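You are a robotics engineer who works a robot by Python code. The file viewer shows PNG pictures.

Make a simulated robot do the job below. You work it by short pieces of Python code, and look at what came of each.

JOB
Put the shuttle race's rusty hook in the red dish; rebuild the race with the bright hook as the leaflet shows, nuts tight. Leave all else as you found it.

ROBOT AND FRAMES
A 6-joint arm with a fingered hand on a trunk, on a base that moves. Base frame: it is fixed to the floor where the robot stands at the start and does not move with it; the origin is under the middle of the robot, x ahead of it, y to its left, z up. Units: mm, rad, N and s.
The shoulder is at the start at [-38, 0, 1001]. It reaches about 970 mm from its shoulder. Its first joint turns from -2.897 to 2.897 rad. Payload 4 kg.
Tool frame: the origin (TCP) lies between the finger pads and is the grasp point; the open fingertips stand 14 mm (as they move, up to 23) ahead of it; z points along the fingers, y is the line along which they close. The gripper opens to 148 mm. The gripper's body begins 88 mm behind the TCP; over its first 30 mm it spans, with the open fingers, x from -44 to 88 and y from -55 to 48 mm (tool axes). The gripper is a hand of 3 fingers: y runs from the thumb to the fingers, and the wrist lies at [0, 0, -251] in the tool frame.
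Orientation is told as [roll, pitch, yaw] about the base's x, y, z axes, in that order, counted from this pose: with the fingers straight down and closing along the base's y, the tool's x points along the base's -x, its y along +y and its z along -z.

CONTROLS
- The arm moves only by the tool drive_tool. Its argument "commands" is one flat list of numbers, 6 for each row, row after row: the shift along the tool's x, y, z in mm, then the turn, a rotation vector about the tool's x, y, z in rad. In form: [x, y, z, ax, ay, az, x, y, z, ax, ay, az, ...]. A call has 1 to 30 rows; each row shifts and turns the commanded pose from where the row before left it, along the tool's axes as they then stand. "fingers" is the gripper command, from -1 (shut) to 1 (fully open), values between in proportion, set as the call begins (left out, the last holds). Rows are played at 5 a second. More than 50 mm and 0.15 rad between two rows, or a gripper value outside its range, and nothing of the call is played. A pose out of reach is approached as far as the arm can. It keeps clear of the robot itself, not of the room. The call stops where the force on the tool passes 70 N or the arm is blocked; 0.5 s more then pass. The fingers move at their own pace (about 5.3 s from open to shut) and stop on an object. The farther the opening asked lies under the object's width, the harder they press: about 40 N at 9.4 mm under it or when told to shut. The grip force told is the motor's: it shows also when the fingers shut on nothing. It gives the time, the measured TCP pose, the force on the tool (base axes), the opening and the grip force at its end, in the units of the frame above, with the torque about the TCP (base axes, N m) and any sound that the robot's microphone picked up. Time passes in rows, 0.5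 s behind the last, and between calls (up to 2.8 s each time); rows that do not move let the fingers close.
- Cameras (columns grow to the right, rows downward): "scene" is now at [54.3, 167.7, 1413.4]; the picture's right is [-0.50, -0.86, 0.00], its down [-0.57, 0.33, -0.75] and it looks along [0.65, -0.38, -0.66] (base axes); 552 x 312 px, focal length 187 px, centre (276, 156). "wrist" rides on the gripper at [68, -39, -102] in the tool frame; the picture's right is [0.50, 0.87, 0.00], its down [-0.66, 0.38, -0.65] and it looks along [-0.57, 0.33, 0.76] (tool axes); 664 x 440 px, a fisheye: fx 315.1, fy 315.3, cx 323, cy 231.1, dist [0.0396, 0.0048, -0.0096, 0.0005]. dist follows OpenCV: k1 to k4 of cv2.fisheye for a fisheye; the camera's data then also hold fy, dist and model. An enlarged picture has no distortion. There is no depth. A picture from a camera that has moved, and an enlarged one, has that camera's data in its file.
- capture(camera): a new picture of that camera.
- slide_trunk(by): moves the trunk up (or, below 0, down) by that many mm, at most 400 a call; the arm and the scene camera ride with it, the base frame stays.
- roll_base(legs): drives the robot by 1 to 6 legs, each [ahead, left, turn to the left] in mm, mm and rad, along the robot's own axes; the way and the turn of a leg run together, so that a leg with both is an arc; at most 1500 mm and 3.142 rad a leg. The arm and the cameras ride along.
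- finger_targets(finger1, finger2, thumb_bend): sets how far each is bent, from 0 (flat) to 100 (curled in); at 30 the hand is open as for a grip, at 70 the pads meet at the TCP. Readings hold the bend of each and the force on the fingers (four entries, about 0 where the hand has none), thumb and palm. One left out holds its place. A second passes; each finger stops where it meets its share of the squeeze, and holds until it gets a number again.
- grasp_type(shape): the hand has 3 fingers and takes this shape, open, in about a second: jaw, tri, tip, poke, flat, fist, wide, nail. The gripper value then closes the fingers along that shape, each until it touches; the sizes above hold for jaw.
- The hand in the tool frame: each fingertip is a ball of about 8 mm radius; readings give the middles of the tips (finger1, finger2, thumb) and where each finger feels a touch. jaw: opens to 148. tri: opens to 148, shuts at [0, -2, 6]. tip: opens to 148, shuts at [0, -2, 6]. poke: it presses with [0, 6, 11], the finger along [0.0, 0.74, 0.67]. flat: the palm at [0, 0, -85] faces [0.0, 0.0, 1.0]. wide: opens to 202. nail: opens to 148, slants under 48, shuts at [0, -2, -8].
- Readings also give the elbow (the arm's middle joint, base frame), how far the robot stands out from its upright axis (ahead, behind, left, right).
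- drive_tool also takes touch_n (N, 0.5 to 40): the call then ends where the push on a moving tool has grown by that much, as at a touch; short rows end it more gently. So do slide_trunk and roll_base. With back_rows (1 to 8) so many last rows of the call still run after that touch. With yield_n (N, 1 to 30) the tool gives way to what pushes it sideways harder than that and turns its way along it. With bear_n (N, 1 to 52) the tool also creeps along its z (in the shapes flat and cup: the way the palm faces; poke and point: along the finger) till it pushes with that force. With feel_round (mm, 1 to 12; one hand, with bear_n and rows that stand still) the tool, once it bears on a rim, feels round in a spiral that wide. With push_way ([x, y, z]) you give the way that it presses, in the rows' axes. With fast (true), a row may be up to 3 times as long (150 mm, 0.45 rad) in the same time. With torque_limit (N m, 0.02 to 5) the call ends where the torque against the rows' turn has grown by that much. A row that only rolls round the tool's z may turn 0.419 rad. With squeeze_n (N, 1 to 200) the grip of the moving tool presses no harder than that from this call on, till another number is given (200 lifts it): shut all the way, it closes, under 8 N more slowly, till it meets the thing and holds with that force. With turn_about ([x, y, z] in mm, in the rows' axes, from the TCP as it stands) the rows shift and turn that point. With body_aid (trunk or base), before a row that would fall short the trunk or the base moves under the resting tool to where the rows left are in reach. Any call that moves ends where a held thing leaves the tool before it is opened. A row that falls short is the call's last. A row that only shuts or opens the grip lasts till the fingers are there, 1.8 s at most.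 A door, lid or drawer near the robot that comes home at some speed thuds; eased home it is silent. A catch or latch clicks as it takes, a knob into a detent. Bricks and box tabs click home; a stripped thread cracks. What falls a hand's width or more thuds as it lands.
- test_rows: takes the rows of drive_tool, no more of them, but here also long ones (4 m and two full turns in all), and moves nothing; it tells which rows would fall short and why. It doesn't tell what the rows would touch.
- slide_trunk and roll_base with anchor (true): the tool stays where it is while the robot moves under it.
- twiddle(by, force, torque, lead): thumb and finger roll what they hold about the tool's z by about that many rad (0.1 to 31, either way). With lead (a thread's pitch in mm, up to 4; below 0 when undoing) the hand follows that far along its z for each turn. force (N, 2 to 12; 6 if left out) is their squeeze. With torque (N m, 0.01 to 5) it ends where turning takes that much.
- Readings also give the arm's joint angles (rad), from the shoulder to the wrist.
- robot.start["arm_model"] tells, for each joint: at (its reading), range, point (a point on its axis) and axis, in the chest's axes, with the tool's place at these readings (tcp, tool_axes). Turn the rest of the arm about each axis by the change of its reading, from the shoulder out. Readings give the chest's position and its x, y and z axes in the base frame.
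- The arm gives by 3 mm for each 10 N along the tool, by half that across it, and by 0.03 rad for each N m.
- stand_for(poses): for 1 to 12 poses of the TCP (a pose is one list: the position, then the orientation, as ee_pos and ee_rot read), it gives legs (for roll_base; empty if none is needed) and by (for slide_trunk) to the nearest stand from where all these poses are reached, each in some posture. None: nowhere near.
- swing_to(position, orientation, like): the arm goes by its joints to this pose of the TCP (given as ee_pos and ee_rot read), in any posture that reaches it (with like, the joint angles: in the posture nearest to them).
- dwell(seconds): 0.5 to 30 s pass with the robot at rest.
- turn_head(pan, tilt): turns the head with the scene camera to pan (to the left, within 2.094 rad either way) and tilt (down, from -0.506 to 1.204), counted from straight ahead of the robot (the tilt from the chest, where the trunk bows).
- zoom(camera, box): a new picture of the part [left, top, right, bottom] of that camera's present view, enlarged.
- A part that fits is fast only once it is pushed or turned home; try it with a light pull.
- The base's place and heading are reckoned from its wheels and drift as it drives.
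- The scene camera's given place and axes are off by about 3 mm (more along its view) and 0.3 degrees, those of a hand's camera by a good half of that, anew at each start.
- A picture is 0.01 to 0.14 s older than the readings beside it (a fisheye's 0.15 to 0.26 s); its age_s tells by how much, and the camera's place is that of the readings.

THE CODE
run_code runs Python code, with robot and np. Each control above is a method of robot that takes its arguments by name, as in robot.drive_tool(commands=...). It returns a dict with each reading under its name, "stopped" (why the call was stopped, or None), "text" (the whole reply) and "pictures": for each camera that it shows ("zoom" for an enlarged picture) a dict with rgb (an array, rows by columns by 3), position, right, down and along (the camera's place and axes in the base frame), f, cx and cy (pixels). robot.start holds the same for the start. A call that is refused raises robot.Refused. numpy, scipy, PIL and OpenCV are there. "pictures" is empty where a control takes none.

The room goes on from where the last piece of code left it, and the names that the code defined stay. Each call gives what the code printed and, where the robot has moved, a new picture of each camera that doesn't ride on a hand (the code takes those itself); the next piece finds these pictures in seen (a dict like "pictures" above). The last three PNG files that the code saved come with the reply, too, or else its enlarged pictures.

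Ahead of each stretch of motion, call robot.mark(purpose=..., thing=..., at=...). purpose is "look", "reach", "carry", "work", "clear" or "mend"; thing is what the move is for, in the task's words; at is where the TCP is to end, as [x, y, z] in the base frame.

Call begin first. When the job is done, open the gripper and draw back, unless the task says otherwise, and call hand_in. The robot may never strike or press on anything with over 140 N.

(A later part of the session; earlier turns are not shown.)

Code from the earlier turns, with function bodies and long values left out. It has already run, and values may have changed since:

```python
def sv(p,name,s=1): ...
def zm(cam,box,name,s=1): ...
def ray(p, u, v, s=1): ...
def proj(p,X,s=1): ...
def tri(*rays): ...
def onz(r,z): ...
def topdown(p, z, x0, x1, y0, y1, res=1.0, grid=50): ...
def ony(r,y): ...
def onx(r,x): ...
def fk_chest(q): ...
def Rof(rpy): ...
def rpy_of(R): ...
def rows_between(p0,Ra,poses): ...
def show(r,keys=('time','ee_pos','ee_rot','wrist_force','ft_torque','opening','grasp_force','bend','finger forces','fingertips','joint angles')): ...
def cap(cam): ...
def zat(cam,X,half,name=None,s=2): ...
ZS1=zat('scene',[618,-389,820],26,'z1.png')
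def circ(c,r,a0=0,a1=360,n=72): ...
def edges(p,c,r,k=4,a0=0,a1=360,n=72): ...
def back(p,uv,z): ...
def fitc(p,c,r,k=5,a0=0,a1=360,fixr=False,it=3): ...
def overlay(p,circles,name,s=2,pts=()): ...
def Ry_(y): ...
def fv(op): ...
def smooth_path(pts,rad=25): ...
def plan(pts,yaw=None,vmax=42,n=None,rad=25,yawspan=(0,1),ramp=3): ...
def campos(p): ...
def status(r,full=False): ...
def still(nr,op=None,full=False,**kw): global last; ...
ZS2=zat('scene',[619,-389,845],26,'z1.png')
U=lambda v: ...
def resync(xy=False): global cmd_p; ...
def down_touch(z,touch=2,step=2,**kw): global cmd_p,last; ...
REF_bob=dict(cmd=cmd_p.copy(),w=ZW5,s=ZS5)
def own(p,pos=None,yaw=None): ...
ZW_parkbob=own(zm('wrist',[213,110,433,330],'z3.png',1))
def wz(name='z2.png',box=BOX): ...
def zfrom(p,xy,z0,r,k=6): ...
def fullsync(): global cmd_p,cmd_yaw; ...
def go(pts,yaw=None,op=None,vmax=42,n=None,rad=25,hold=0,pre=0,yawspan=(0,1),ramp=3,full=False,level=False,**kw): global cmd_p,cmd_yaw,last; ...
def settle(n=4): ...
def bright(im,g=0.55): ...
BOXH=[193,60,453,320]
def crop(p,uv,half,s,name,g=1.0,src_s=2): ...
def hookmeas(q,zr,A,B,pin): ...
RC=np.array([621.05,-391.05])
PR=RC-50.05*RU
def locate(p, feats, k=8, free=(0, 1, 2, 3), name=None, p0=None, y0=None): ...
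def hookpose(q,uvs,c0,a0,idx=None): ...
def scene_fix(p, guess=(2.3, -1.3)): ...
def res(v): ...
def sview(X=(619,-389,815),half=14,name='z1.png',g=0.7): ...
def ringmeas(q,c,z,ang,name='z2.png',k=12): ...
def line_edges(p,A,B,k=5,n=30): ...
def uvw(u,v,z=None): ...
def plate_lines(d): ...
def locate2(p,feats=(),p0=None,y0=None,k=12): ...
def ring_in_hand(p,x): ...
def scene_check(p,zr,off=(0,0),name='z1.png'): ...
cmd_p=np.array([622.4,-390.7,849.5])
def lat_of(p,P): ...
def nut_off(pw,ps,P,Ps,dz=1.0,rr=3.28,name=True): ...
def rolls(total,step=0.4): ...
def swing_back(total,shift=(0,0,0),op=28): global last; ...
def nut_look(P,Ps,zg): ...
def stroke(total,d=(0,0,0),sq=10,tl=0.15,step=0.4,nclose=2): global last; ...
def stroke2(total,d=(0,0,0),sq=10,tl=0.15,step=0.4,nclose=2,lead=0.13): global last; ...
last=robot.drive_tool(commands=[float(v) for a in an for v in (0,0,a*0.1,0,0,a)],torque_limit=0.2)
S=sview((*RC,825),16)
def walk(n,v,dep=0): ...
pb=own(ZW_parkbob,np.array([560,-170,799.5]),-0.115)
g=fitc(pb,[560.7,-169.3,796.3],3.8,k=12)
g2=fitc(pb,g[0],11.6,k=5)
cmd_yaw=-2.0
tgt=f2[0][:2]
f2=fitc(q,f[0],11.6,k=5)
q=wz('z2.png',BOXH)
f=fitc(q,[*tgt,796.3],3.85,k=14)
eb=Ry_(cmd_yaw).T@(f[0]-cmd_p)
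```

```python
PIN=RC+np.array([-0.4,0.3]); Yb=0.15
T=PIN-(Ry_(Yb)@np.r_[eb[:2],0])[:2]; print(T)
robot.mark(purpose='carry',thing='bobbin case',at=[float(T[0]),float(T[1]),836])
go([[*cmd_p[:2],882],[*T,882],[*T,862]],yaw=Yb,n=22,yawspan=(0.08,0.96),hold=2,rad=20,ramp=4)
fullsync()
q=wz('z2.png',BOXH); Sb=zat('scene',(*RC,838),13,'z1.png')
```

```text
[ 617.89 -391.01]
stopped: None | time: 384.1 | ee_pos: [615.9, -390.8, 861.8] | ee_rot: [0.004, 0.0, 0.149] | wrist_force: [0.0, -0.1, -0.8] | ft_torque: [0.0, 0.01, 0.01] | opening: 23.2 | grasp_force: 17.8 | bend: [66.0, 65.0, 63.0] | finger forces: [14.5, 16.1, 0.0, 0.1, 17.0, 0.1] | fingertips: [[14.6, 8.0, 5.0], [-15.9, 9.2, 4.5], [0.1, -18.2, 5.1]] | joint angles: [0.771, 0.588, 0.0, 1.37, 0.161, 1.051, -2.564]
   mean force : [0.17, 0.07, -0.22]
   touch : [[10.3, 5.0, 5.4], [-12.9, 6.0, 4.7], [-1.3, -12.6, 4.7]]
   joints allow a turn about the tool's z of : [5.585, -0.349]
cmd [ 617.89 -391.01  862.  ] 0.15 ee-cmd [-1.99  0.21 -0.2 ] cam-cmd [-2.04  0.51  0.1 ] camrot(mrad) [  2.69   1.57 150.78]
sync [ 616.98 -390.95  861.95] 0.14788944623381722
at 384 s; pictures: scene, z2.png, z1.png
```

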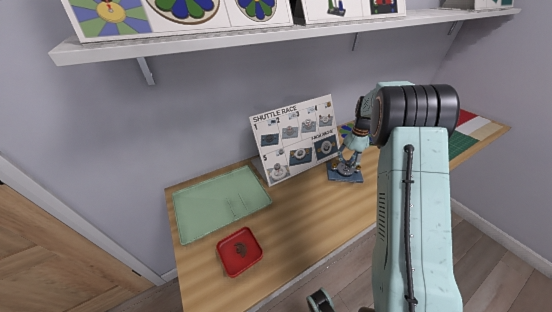

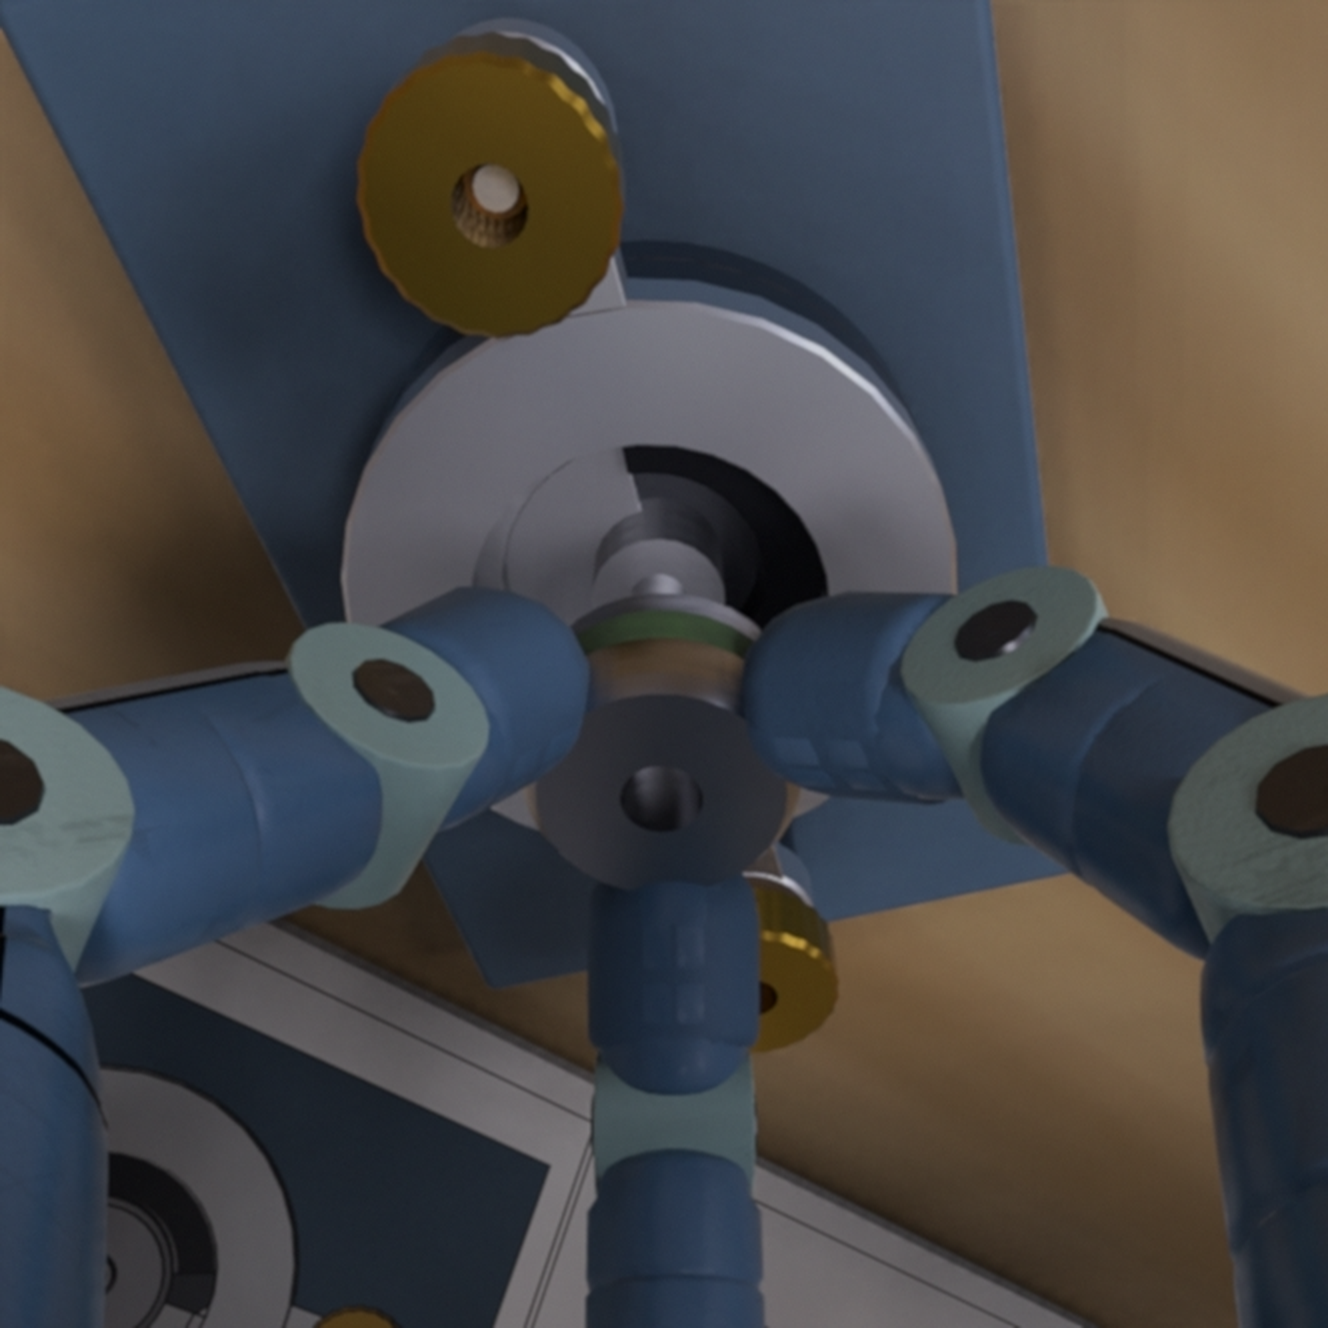

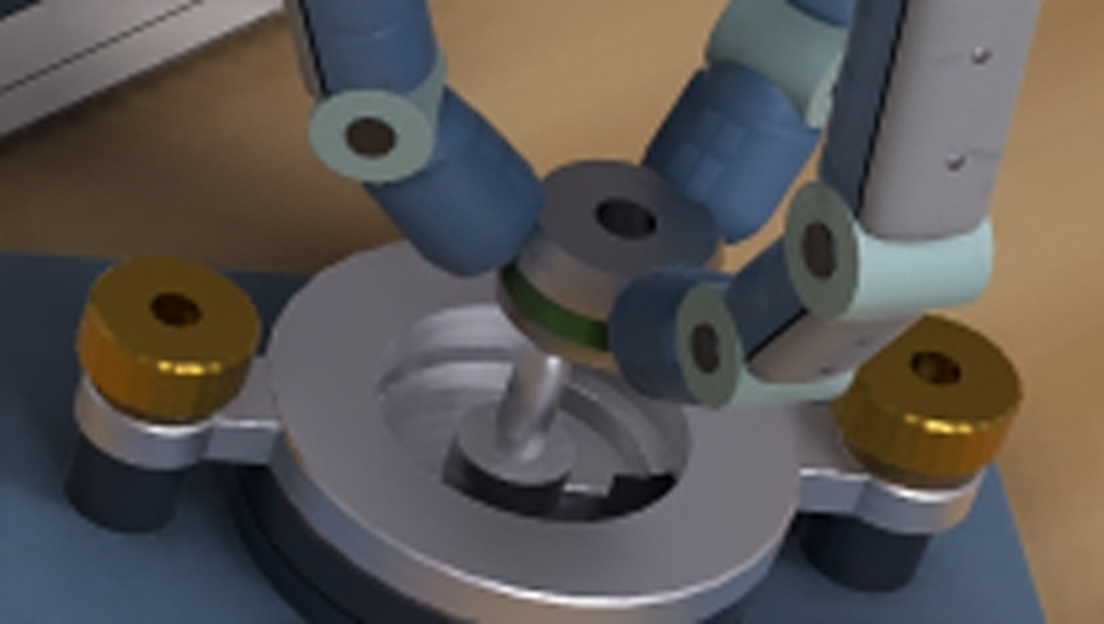

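```python
def px(p,u,v,z): return back(p,np.array([[u/2,v/2]]),z)[0]
q=wz('z2.png',BOXH); Sb=zat('scene',(*RC,838),13,'z1.png')
x=locate(q,[([*RC,821.3],20.7,150,235),([*PR,835.3],3.28),([*PR,834.8],11.1),([*RC,820.6],35.3,150,300)],k=10,free=(0,1,2))
q2=own(q,x[:3],x[3]); lw,vw=lat_of(q2,RC); a=np.degrees(np.arctan2(-vw[1],-vw[0]))%360
hub=fitc(q2,px(q2,659,600,816),7.7,k=6,a0=a-75,a1=a+75); print('hub w',hub)
zt=x[2]-3.1
top=fitc(q2,px(q2,661,798,zt),3.85,k=6); print('top w',top)
g1=fitc(q2,[*top[0][:2],zt-9],13.2,k=8,a0=a-30,a1=a+30,fixr=True); g2=fitc(q2,[*top[0][:2],zt-13.5],13.2,k=8,a0=a-35,a1=a+35,fixr=True); print(g1,g2)
for nm,f in (('top',top),('g1',g1),('g2',g2)): print(nm,'lat',(f[0][:2]-hub[0][:2])@lw,'along',(f[0][:2]-hub[0][:2])@vw)
overlay(q2,[hub[:2],top[:2],g1[:2],g2[:2],(np.r_[hub[0][:2],816],3.2)],'z2.png')
ls,vs=lat_of(Sb,RC); b=np.degrees(np.arctan2(-vs[1],-vs[0]))%360
hs=fitc(Sb,px(Sb,516,440,816),7.7,k=4,a0=b-100,a1=b+100); print('hub s',hs)
ts=fitc(Sb,px(Sb,626,218,zt),3.85,k=4); print('top s',ts,'lat',(ts[0][:2]-hs[0][:2])@ls,'along',(ts[0][:2]-hs[0][:2])@vs)
overlay(Sb,[hs[:2],ts[:2],(np.r_[hs[0][:2],816],3.2),(np.r_[hs[0][:2],830],3.2),(ts[0]-[0,0,9],13.2),(ts[0]-[0,0,13.5],13.2)],'z1.png')
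overlay(S,[hs[:2],(np.r_[hs[0][:2],816],3.2),(np.r_[hs[0][:2],835],2.2),(np.r_[hs[0][:2],830],3.2)],'z3.png')
print(lw,ls)
print('offset',np.linalg.solve(np.array([lw,ls]),[(top[0][:2]-hub[0][:2])@lw,(ts[0][:2]-hs[0][:2])@ls]))
```

```text
located [ 616.37 -390.93  861.01] 0.1479 med res 0.135 n 255
hub w (array([ 620.98, -389.95,  816.  ]), 7.91, 0.0, 72)
top w (array([ 619.24, -391.01,  857.91]), 3.95, 0.03, 62)
(array([ 619.94, -390.5 ,  848.91]), 13.2, 0.04, 72) (array([ 620.15, -392.52,  844.41]), 13.2, 0.23, 57)
top lat 0.2339061207998342 along -2.0279154565824955
g1 lat 0.21202610740521566 along -1.1606601500841915
g2 lat -1.5162776871111596 along -2.2376813138935785
hub s (array([ 618.46, -388.53,  816.  ]), 7.98, 0.08, 65)
top s (array([ 617.  , -393.41,  857.91]), 3.91, 0.05, 72) lat -3.818733819986758 along 3.369693441940809
[-0.61  0.79] [0.85 0.53]
offset [-3.16 -2.16]
at 384 s; pictures: z2.png, z1.png, z3.png
```

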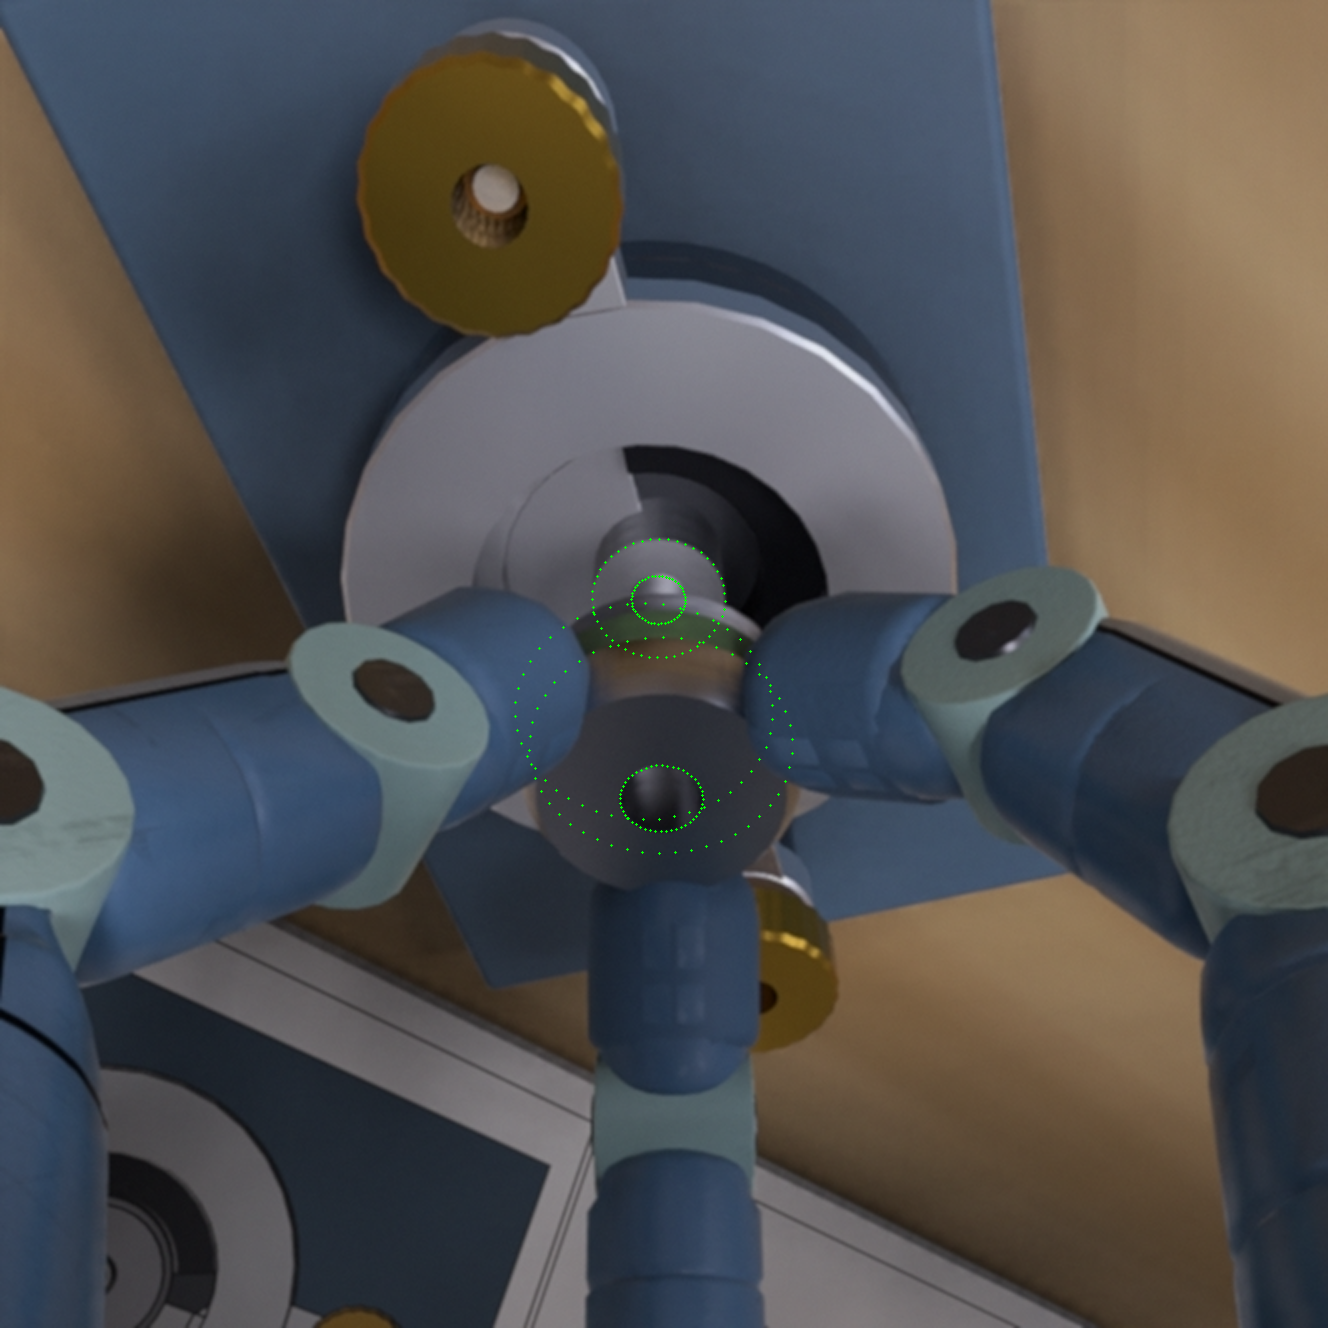

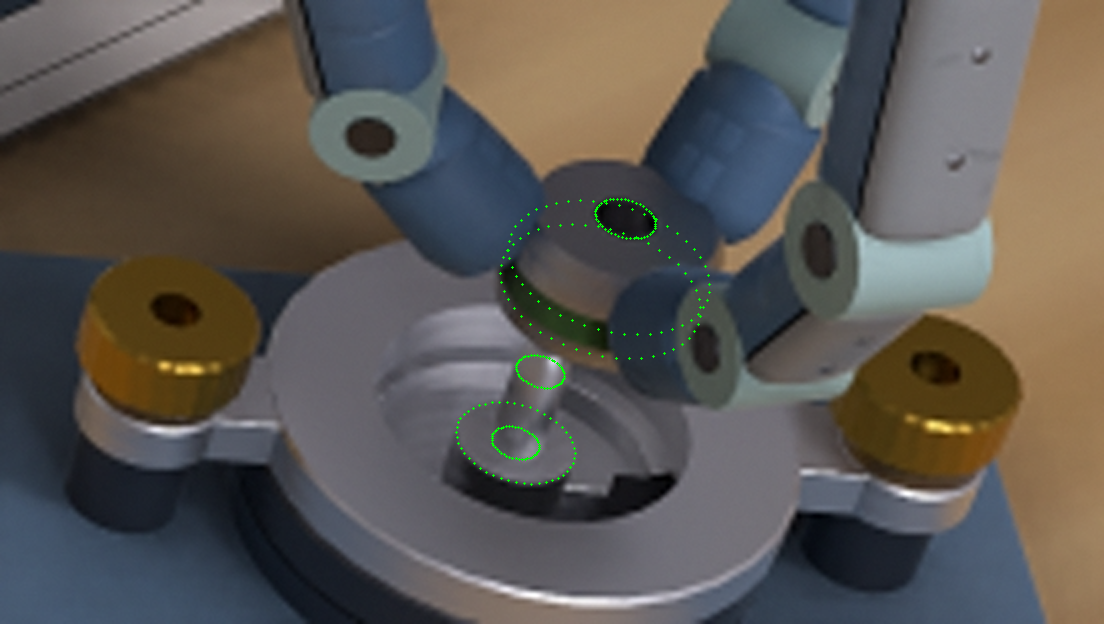

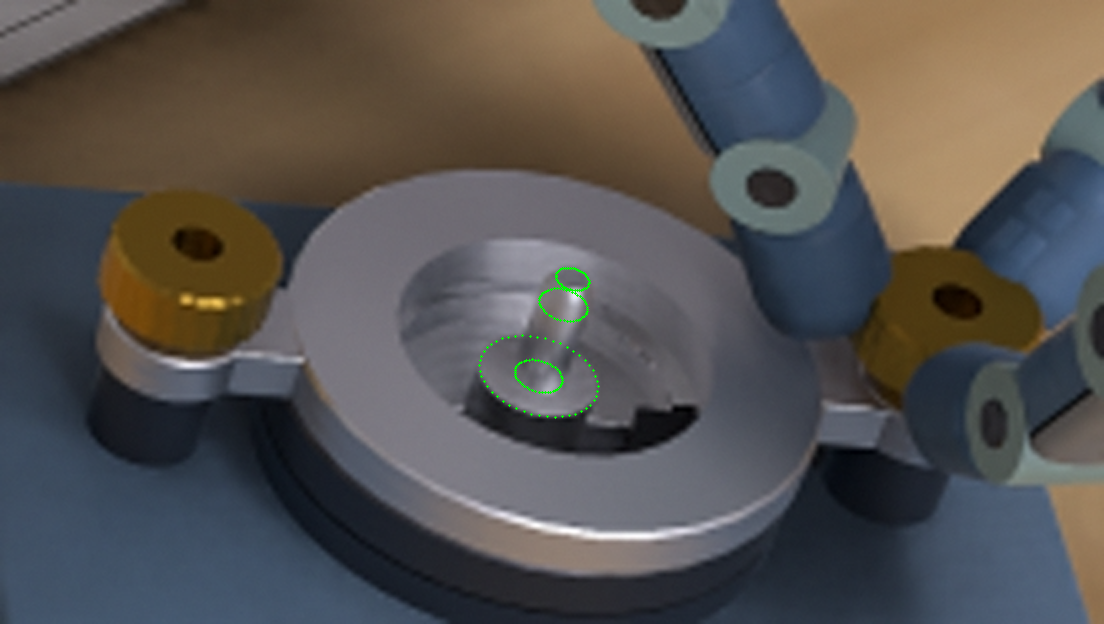

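```python
HS=hs[0][:2].copy()
for nm,p in (('ZS1',ZS1),('ZS2',ZS2)):
    try: print(nm,p['position'],zfrom(p,HS,833.5,11.7,k=4))
    except Exception as ex: print(nm,ex)
print(Sb['position'])
def bob_off(dz=1.0):
    global q,Sb
    q=wz('z2.png',BOXH); Sb=zat('scene',(*RC,838),13,'z1.png')
    x=locate(q,[([*RC,821.3],20.7,150,235),([*PR,835.3],3.28),([*PR,834.8],11.1),([*RC,820.6],35.3,150,300)],k=12,free=(0,1,2))
    q2=own(q,x[:3],x[3]); lw,vw=lat_of(q2,RC); a=np.degrees(np.arctan2(-vw[1],-vw[0]))%360
    H=np.array([620.98,-389.95,816.]); zt=x[2]-dz
    top=fitc(q2,px(q2,661,798,zt),3.85,k=8); ls,vs=lat_of(Sb,RC)
    ts=fitc(Sb,[*(HS+top[0][:2]-H[:2]),zt],3.85,k=7)
    o=np.linalg.solve(np.array([lw,ls]),[(top[0][:2]-H[:2])@lw,(ts[0][:2]-HS)@ls])
    print('wrist',top[0]-H,top[1:],'scene',ts[0][:2]-HS,ts[1:],'offset',o,'top z',zt+((ts[0][:2]-HS-o)@vs)/1.2)
    overlay(q2,[(H,7.9),top[:2]],'z2.png'); overlay(Sb,[hs[:2],ts[:2]],'z1.png'); return o
go([[cmd_p[0]+3.2,cmd_p[1]+2.2,cmd_p[2]-5]],n=3,hold=2)
o=bob_off()
```

```text
ZS1 [ 266.7  176.  1413.4] (array([ 618.3 , -388.63,  832.94]), 11.96)
ZS2 [ 266.9  176.  1413.4] (array([ 618.39, -388.57,  832.91]), 11.93)
[ 266.9  176.  1413.4]
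stopped: None | time: 385.2 | ee_pos: [620.5, -389.2, 856.1] | ee_rot: [0.004, 0.0, 0.149] | wrist_force: [-0.5, -0.2, -0.5] | ft_torque: [0.0, -0.05, -0.01] | opening: 23.1 | grasp_force: 18.1 | bend: [66.0, 65.0, 63.0] | finger forces: [14.4, 15.8, 0.0, 0.0, 17.1, 0.0] | fingertips: [[14.6, 8.0, 5.0], [-15.9, 9.2, 4.5], [0.1, -18.2, 5.1]] | joint angles: [0.763, 0.597, 0.0, 1.368, 0.159, 1.04, -2.555]
   mean force : [0.07, -0.08, 0.09]
   touch : [[10.0, 3.9, 4.5], [-13.8, 5.3, 4.7], [-0.8, -13.8, 5.0]]
   joints allow a turn about the tool's z of : [5.585, -0.349]
cmd [ 620.18 -388.75  856.95] 0.148 ee-cmd [ 0.32 -0.45 -0.85] cam-cmd [-0.97  0.23 -0.71] camrot(mrad) [  0.25   0.97 149.61]
located [ 620.36 -388.81  855.63] 0.1479 med res 0.12 n 237
wrist [ 0.88 -0.12 38.63] (3.81, 0.0, 72) scene [ 1.12 -0.04] (3.88, 0.04, 72) offset [1.07 0.03] top z 854.6969033448828
at 385 s; pictures: scene, z2.png, z1.png
```

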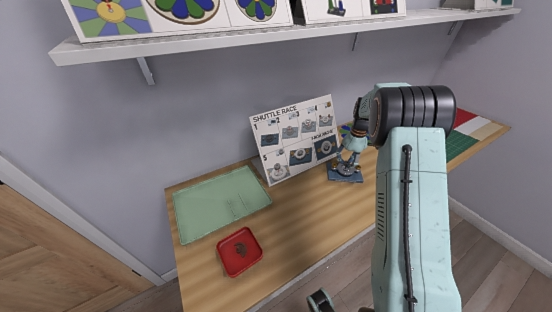

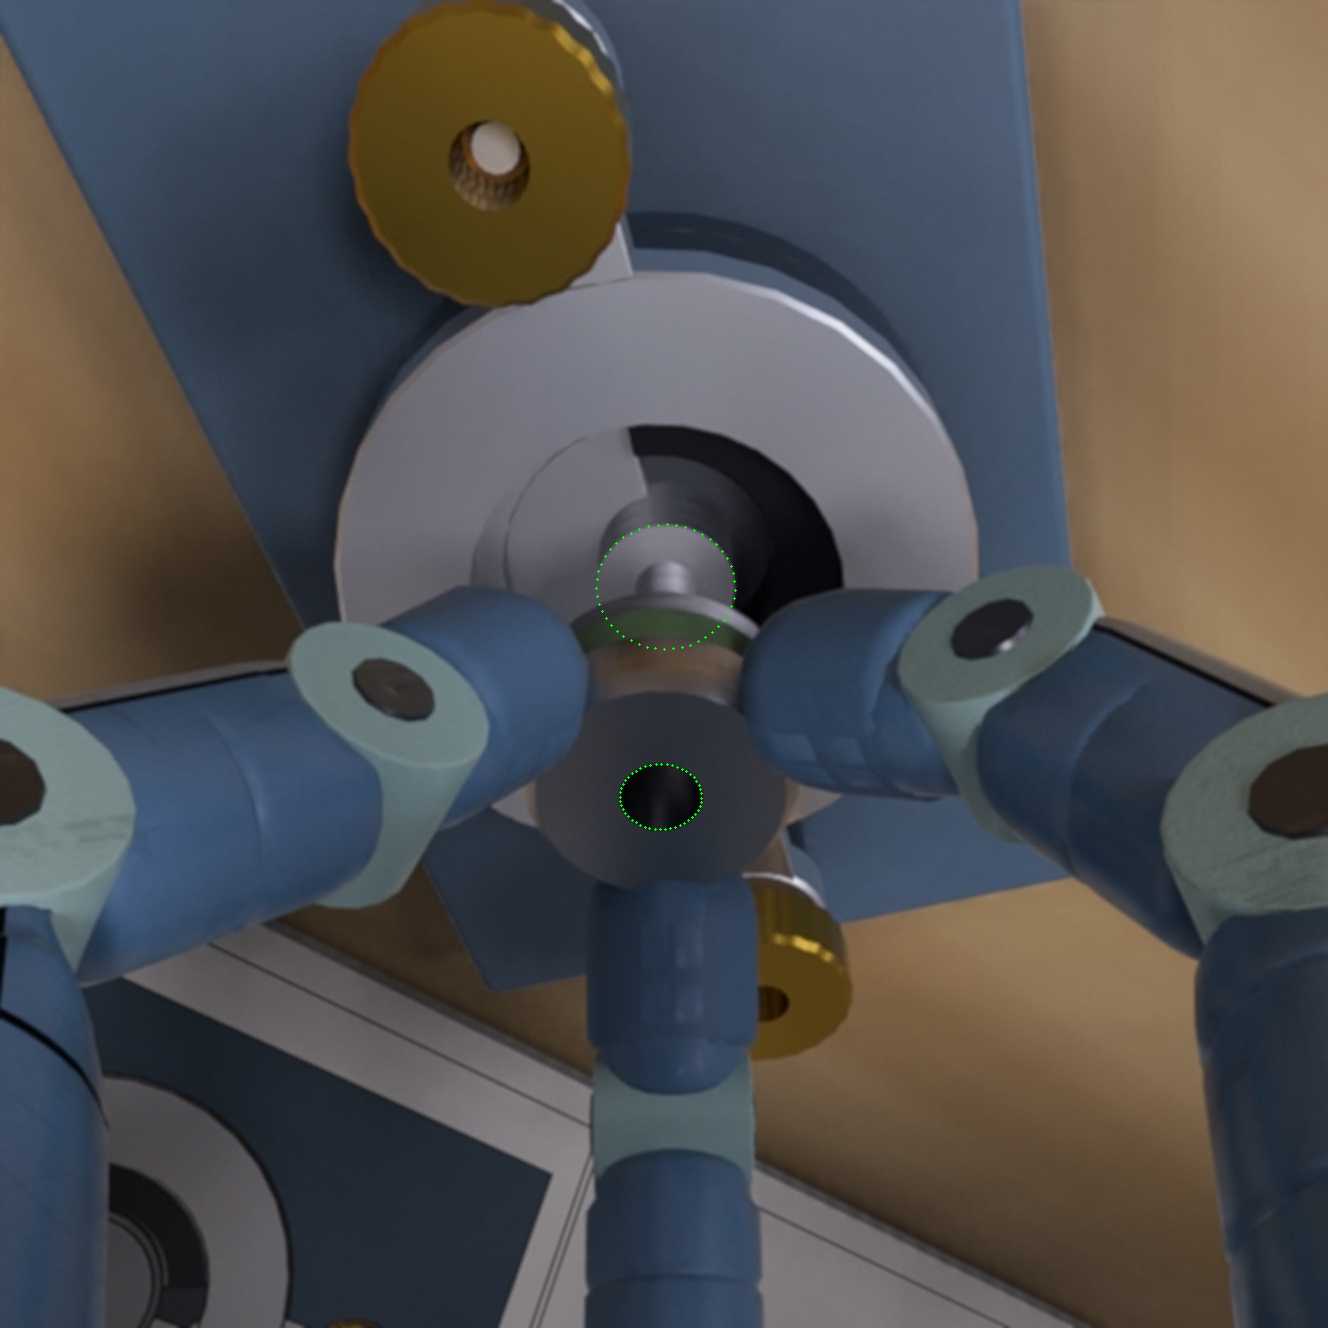

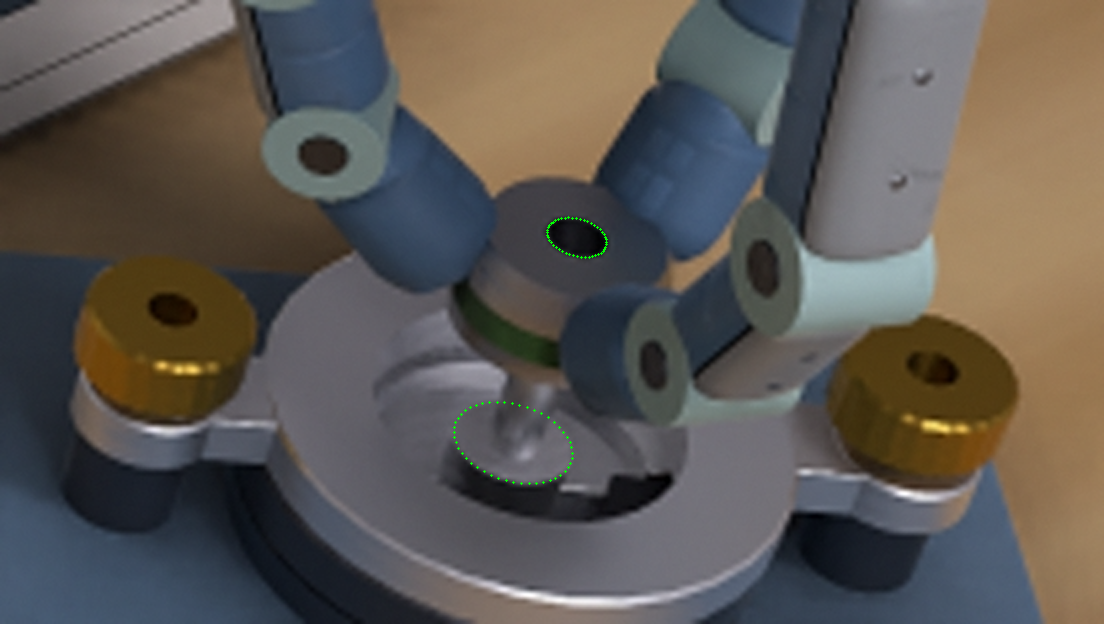

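```python
go([[cmd_p[0]-0.5,cmd_p[1],cmd_p[2]-2.5],[cmd_p[0]-0.6,cmd_p[1],833.5]],vmax=2.0,touch_n=4,rad=1,hold=1)
if last['stopped']: resync()
print(last['text'][:300])
q=wz('z2.png',BOXH); Sb=zat('scene',(*RC,830),13,'z1.png')
```

```text
stopped: None | time: 388.9 | ee_pos: [619.5, -388.9, 833.1] | ee_rot: [0.004, 0.0, 0.149] | wrist_force: [0.4, 0.8, 0.7] | ft_torque: [0.0, 0.01, 0.03] | opening: 23.6 | grasp_force: 17.9 | bend: [66.0, 65.0, 63.0] | finger forces: [14.2, 16.4, 0.1, 0.0, 17.5, 0.0] | fingertips: [[14.6, 8.0, 5.0], [-15.9, 9.2, 4.5], [0.1, -18.2, 5.1]] | joint angles: [0.757, 0.625, 0.0, 1.388, 0.164, 0.993, -2.559]
   touch : [[9.9, 5.1, 5.2], [-11.7, 5.4, 4.6], [-1.1, -14.0, 5.3]]
   joints allow a turn about the tool's z of : [5.585, -0.349]
cmd [ 619.58 -388.75  833.5 ] 0.148 ee-cmd [-0.08 -0.15 -0.4 ] cam-cmd [ 0.44 -0.9   0.37] camrot(mrad) [  3.51   1.04 148.53]
time: 388.9
ee_pos: [619.5, -388.9, 833.1]
ee_rot: [0.004, 0.0, 0.149]
wrist_force: [0.4, 0.8, 0.7]
ft_torque: [0.0, 0.01, 0.03]
opening: 23.6
grasp_force: 17.9
shape: tip
bend: [66.0, 65.0, 63.0]
finger forces: [14.2, 16.4, 0.1, 0.0, 17.5, 0.0]
fingertips: [[14.6, 8.0, 5.0], [-15.9, 9.2, 4.5], [0.1
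at 389 s; pictures: scene, z2.png, z1.png
```

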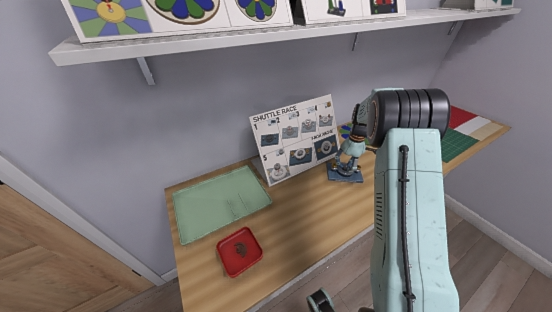

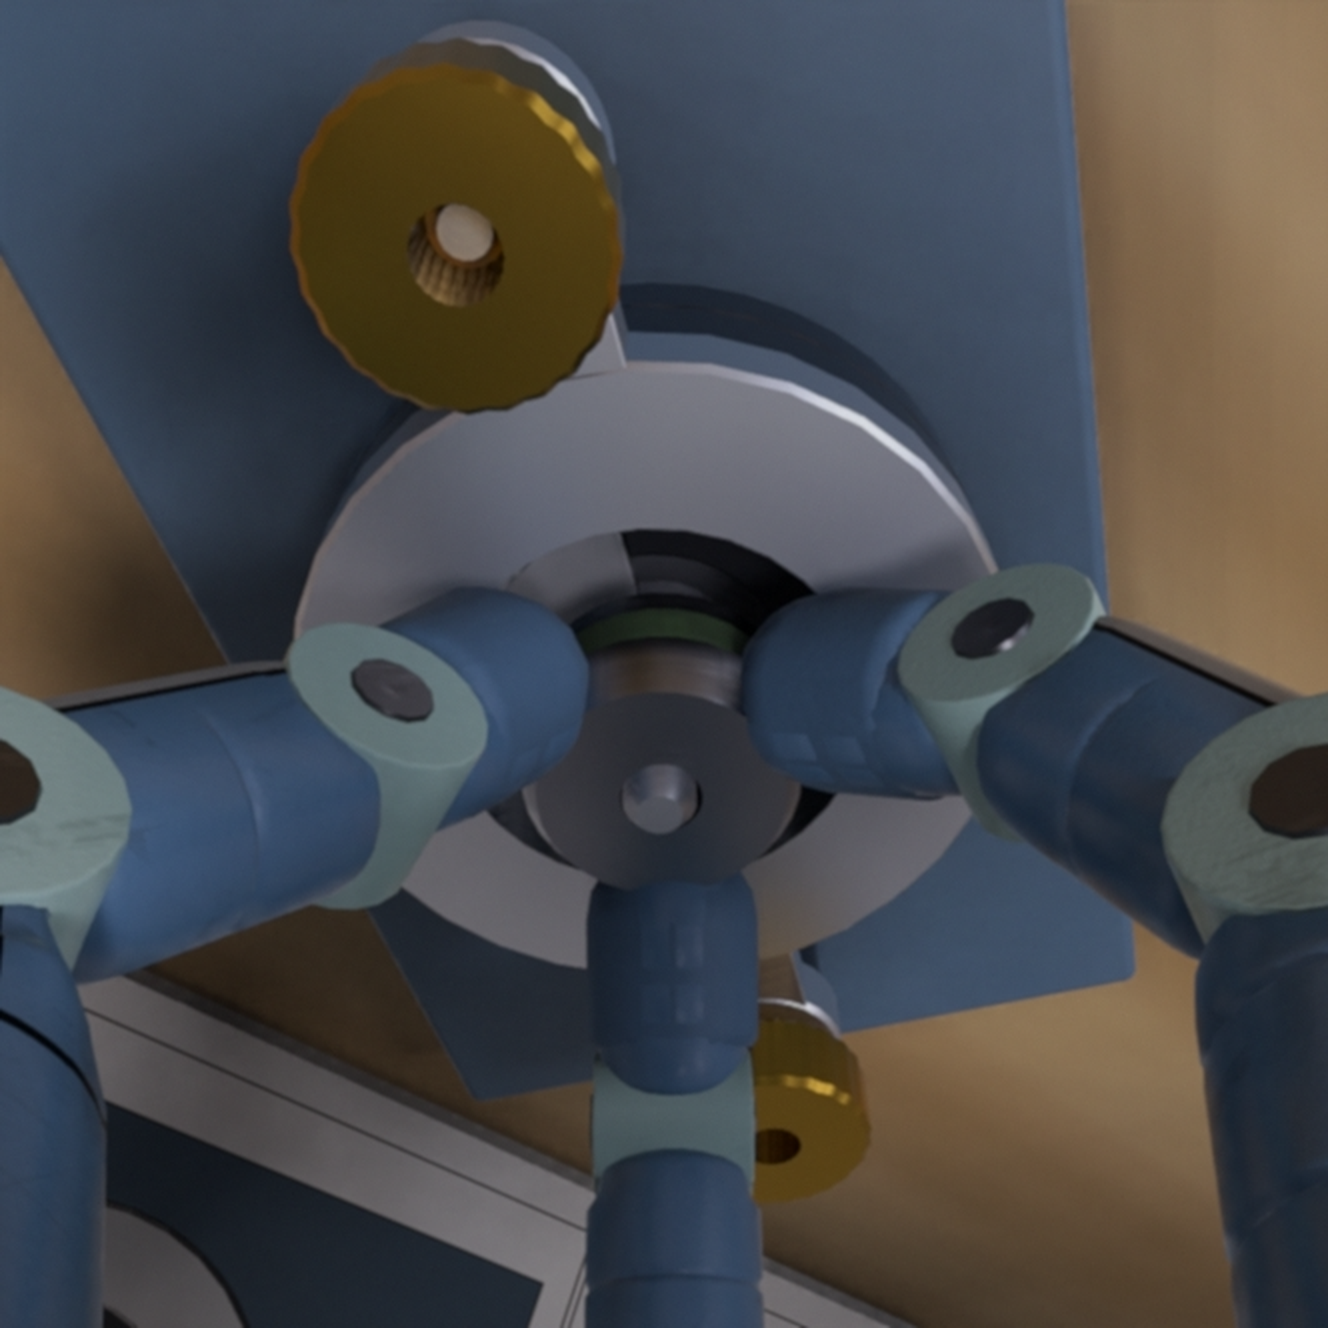

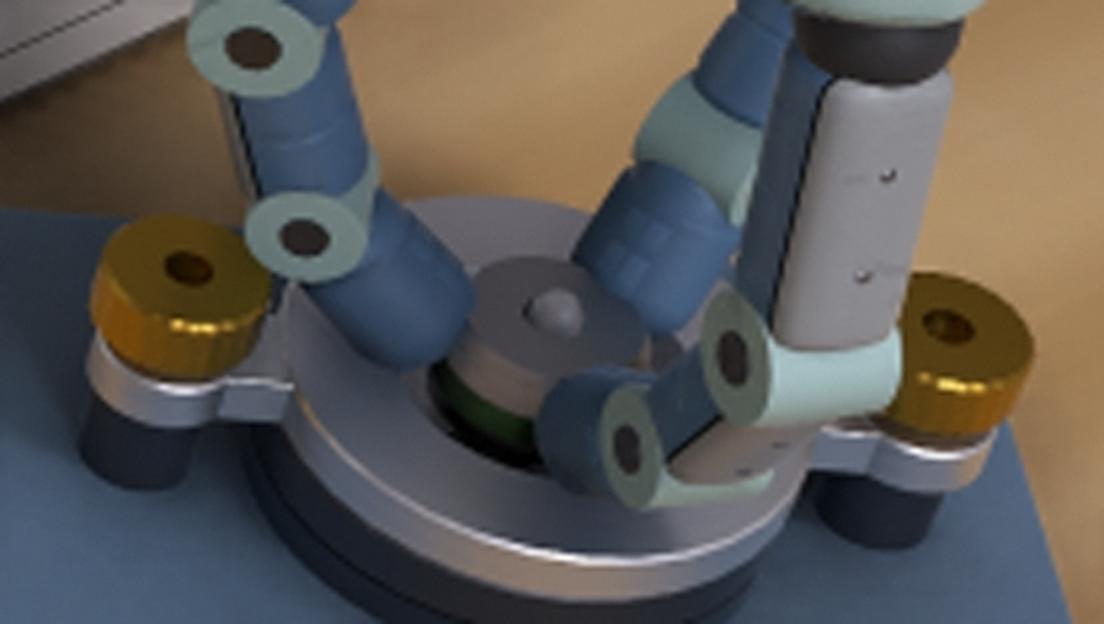

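```python
def bobz(p):
    out=[]
    for a0,a1 in ((0,360),(60,150)):
        try:
            f=fitc(p,[*HS,833],11.95,k=4,a0=a0,a1=a1,fixr=True); d=f[0]-p['position']; t=np.dot(HS-p['position'][:2],d[:2])/np.dot(d[:2],d[:2]); out.append((p['position']+t*d,f[2]))
        except Exception as ex: out.append(ex)
    return out
print(bobz(zat('scene',(*RC,830),13)))
robot.mark(purpose='work',thing='bobbin case',at=[619.6,-388.8,832.5])
down_touch(830.5,touch=6,step=0.6)
print([l for l in last['text'].split('\n') if 'sound' in l.lower() or 'click' in l.lower() or 'hear' in l.lower()])
q=wz('z2.png',BOXH); Sb=zat('scene',(*RC,830),13,'z1.png'); print(bobz(Sb))
```

```text
[(array([ 618.93, -388.23,  832.36]), 0.11), (array([ 618.81, -388.31,  832.22]), 0.01)]
stopped: None | time: 390.4 | ee_pos: [619.4, -388.9, 832.7] | ee_rot: [0.003, -0.002, 0.149] | wrist_force: [-0.1, -0.3, 3.8] | ft_torque: [0.03, -0.02, 0.03] | opening: 24.0 | grasp_force: 18.2 | bend: [66.0, 65.0, 63.0] | finger forces: [14.7, 17.3, 0.0, 0.0, 17.6, 0.1] | fingertips: [[14.6, 8.0, 5.0], [-15.9, 9.2, 4.5], [0.1, -18.2, 5.1]] | joint angles: [0.759, 0.627, 0.0, 1.388, 0.164, 0.991, -2.559]
   touch : [[10.3, 5.2, 4.7], [-13.0, 5.6, 4.4], [-0.6, -13.8, 5.1]]
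   joints allow a turn about the tool's z of : [5.585, -0.349]
cmd [ 619.58 -388.75  830.5 ] 0.148 ee-cmd [-0.18 -0.15  2.2 ] cam-cmd [ 0.45 -0.94  3.01] camrot(mrad) [  3.07   0.15 148.42]
[]
[(array([ 618.86, -388.28,  832.37]), 0.15), (array([ 618.79, -388.32,  832.26]), 0.08)]
at 390 s; pictures: scene, z2.png, z1.png
```

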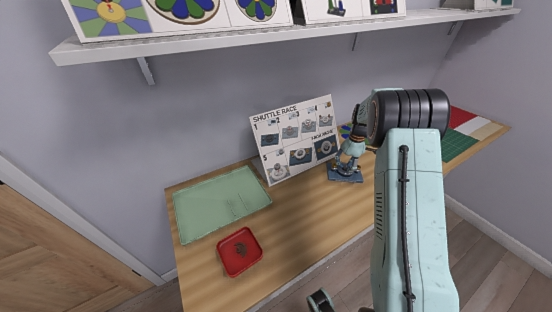

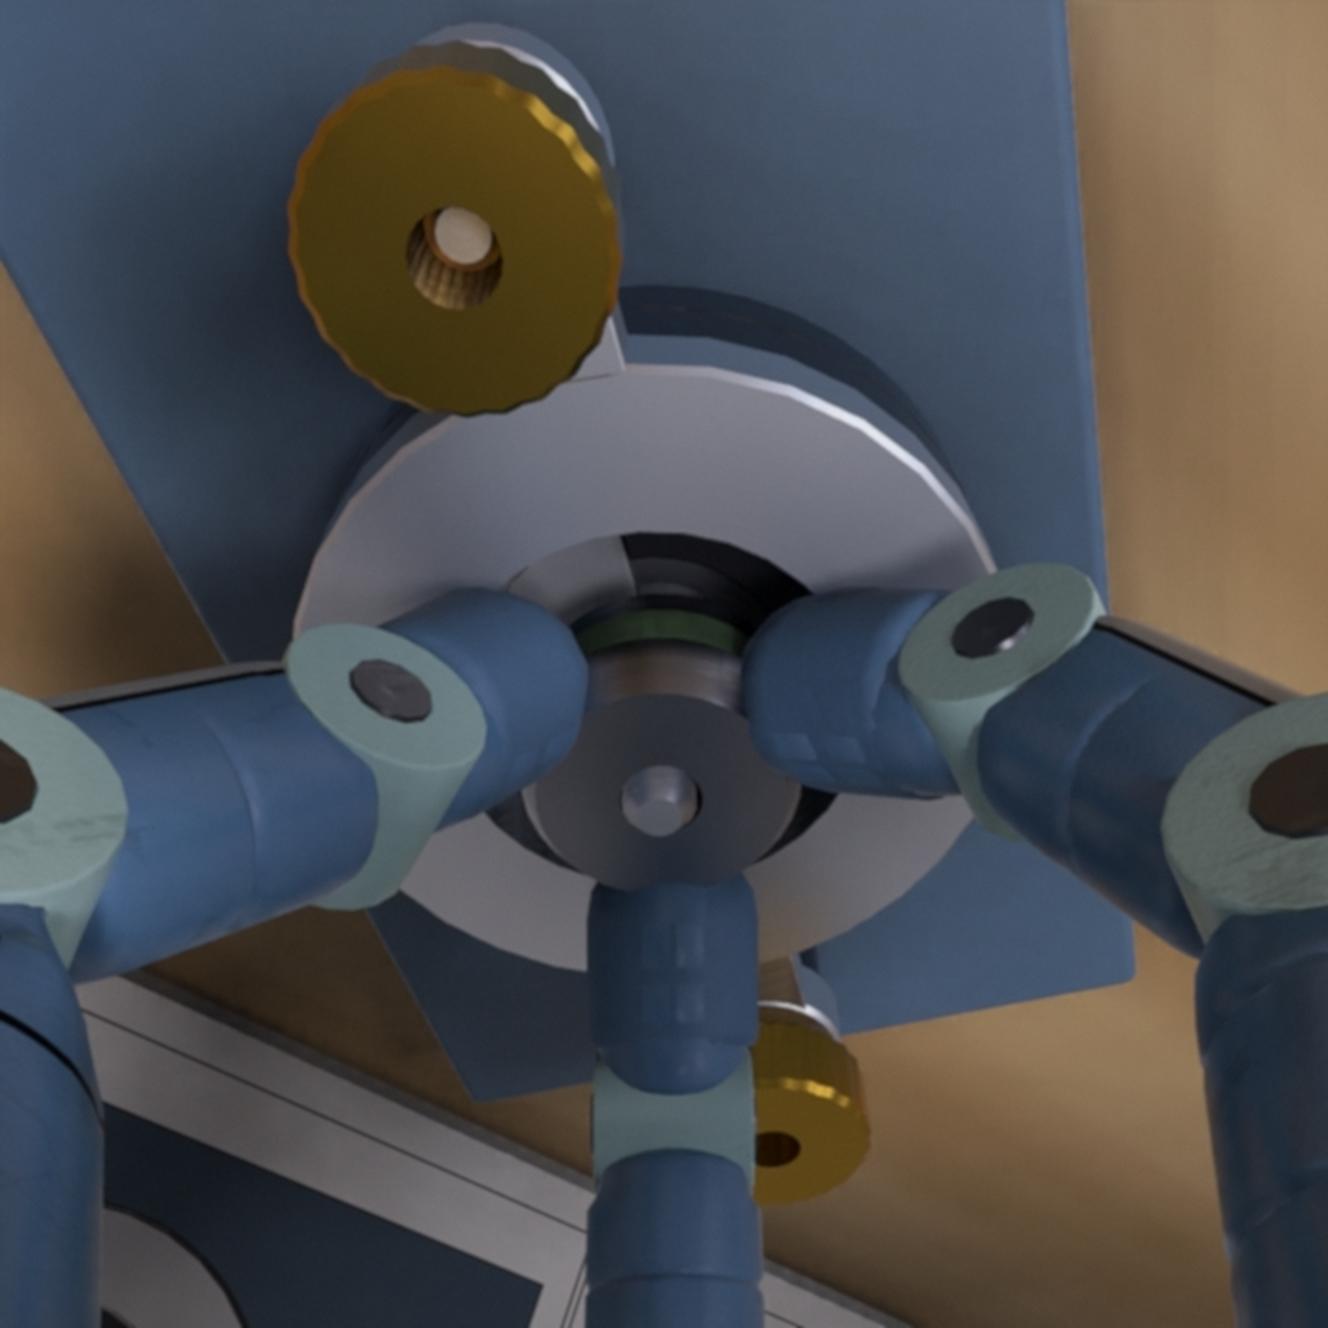

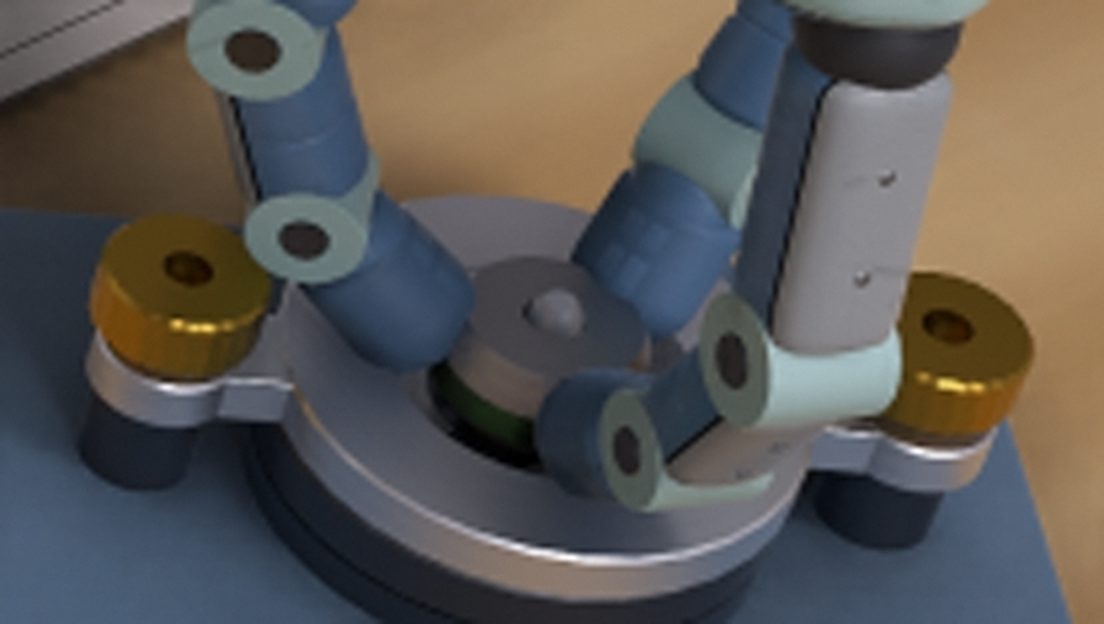

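```python
down_touch(825.5,touch=8,step=1.0)
print(last['text'][-400:])
q=wz('z2.png',BOXH); Sb=zat('scene',(*RC,830),13,'z1.png'); print(bobz(Sb))
```

```text
stopped: stopped in row 5: the force on the tool changed by as much as was asked; the commanded pose now lies on the row's line, as far along as the tool got | time: 392.0 | ee_pos: [619.6, -389.0, 832.8] | ee_rot: [0.003, 0.0, 0.149] | wrist_force: [-0.1, 0.0, 3.1] | ft_torque: [-0.05, 0.01, 0.01] | opening: 23.8 | grasp_force: 18.2 | bend: [66.0, 65.0, 63.0] | finger forces: [14.6, 17.3, 0.1, 0.1, 18.0, 0.1] | fingertips: [[13.4, 6.8, 5.5], [-15.9, 9.2, 4.5], [1.2, -18.6, 5.7]] | joint angles: [0.757, 0.627, 0.0, 1.386, 0.164, 0.993, -2.559]
   touch : [[10.1, 5.0, 5.2], [-11.8, 4.5, 4.9], [-0.8, -14.0, 5.1]]
   joints allow a turn about the tool's z of : [5.585, -0.349]
   stopped in row 5 : the force on the tool changed by as much as was asked; the commanded pose now lies on the row's line, as far along as the tool got
cmd [ 619.58 -388.75  825.5 ] 0.148 ee-cmd [ 0.02 -0.25  7.3 ] cam-cmd [ 0.57 -0.93  8.17] camrot(mrad) [  3.1    0.8  148.57]
51.0, 166.0]
robot x, y, heading: [214.3, 7.8, 0.005]
stands out: [465.0, 316.0, 362.0, 468.0]
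chest position: [145.5, 9.2, 1007.2]
chest axes: [[0.9807, -0.0007, -0.1957], [0.0006, 1.0, -0.0002], [0.1957, 0.0, 0.9807]]
head pan, tilt: [-0.529, 0.724]
stopped in row 5: the force on the tool changed by as much as was asked; the commanded pose now lies on the row's line, as far along as the tool got
[(array([ 618.82, -388.3 ,  832.58]), 0.09), (array([ 618.64, -388.41,  832.41]), 0.07)]
at 392 s; pictures: scene, z2.png, z1.png
```

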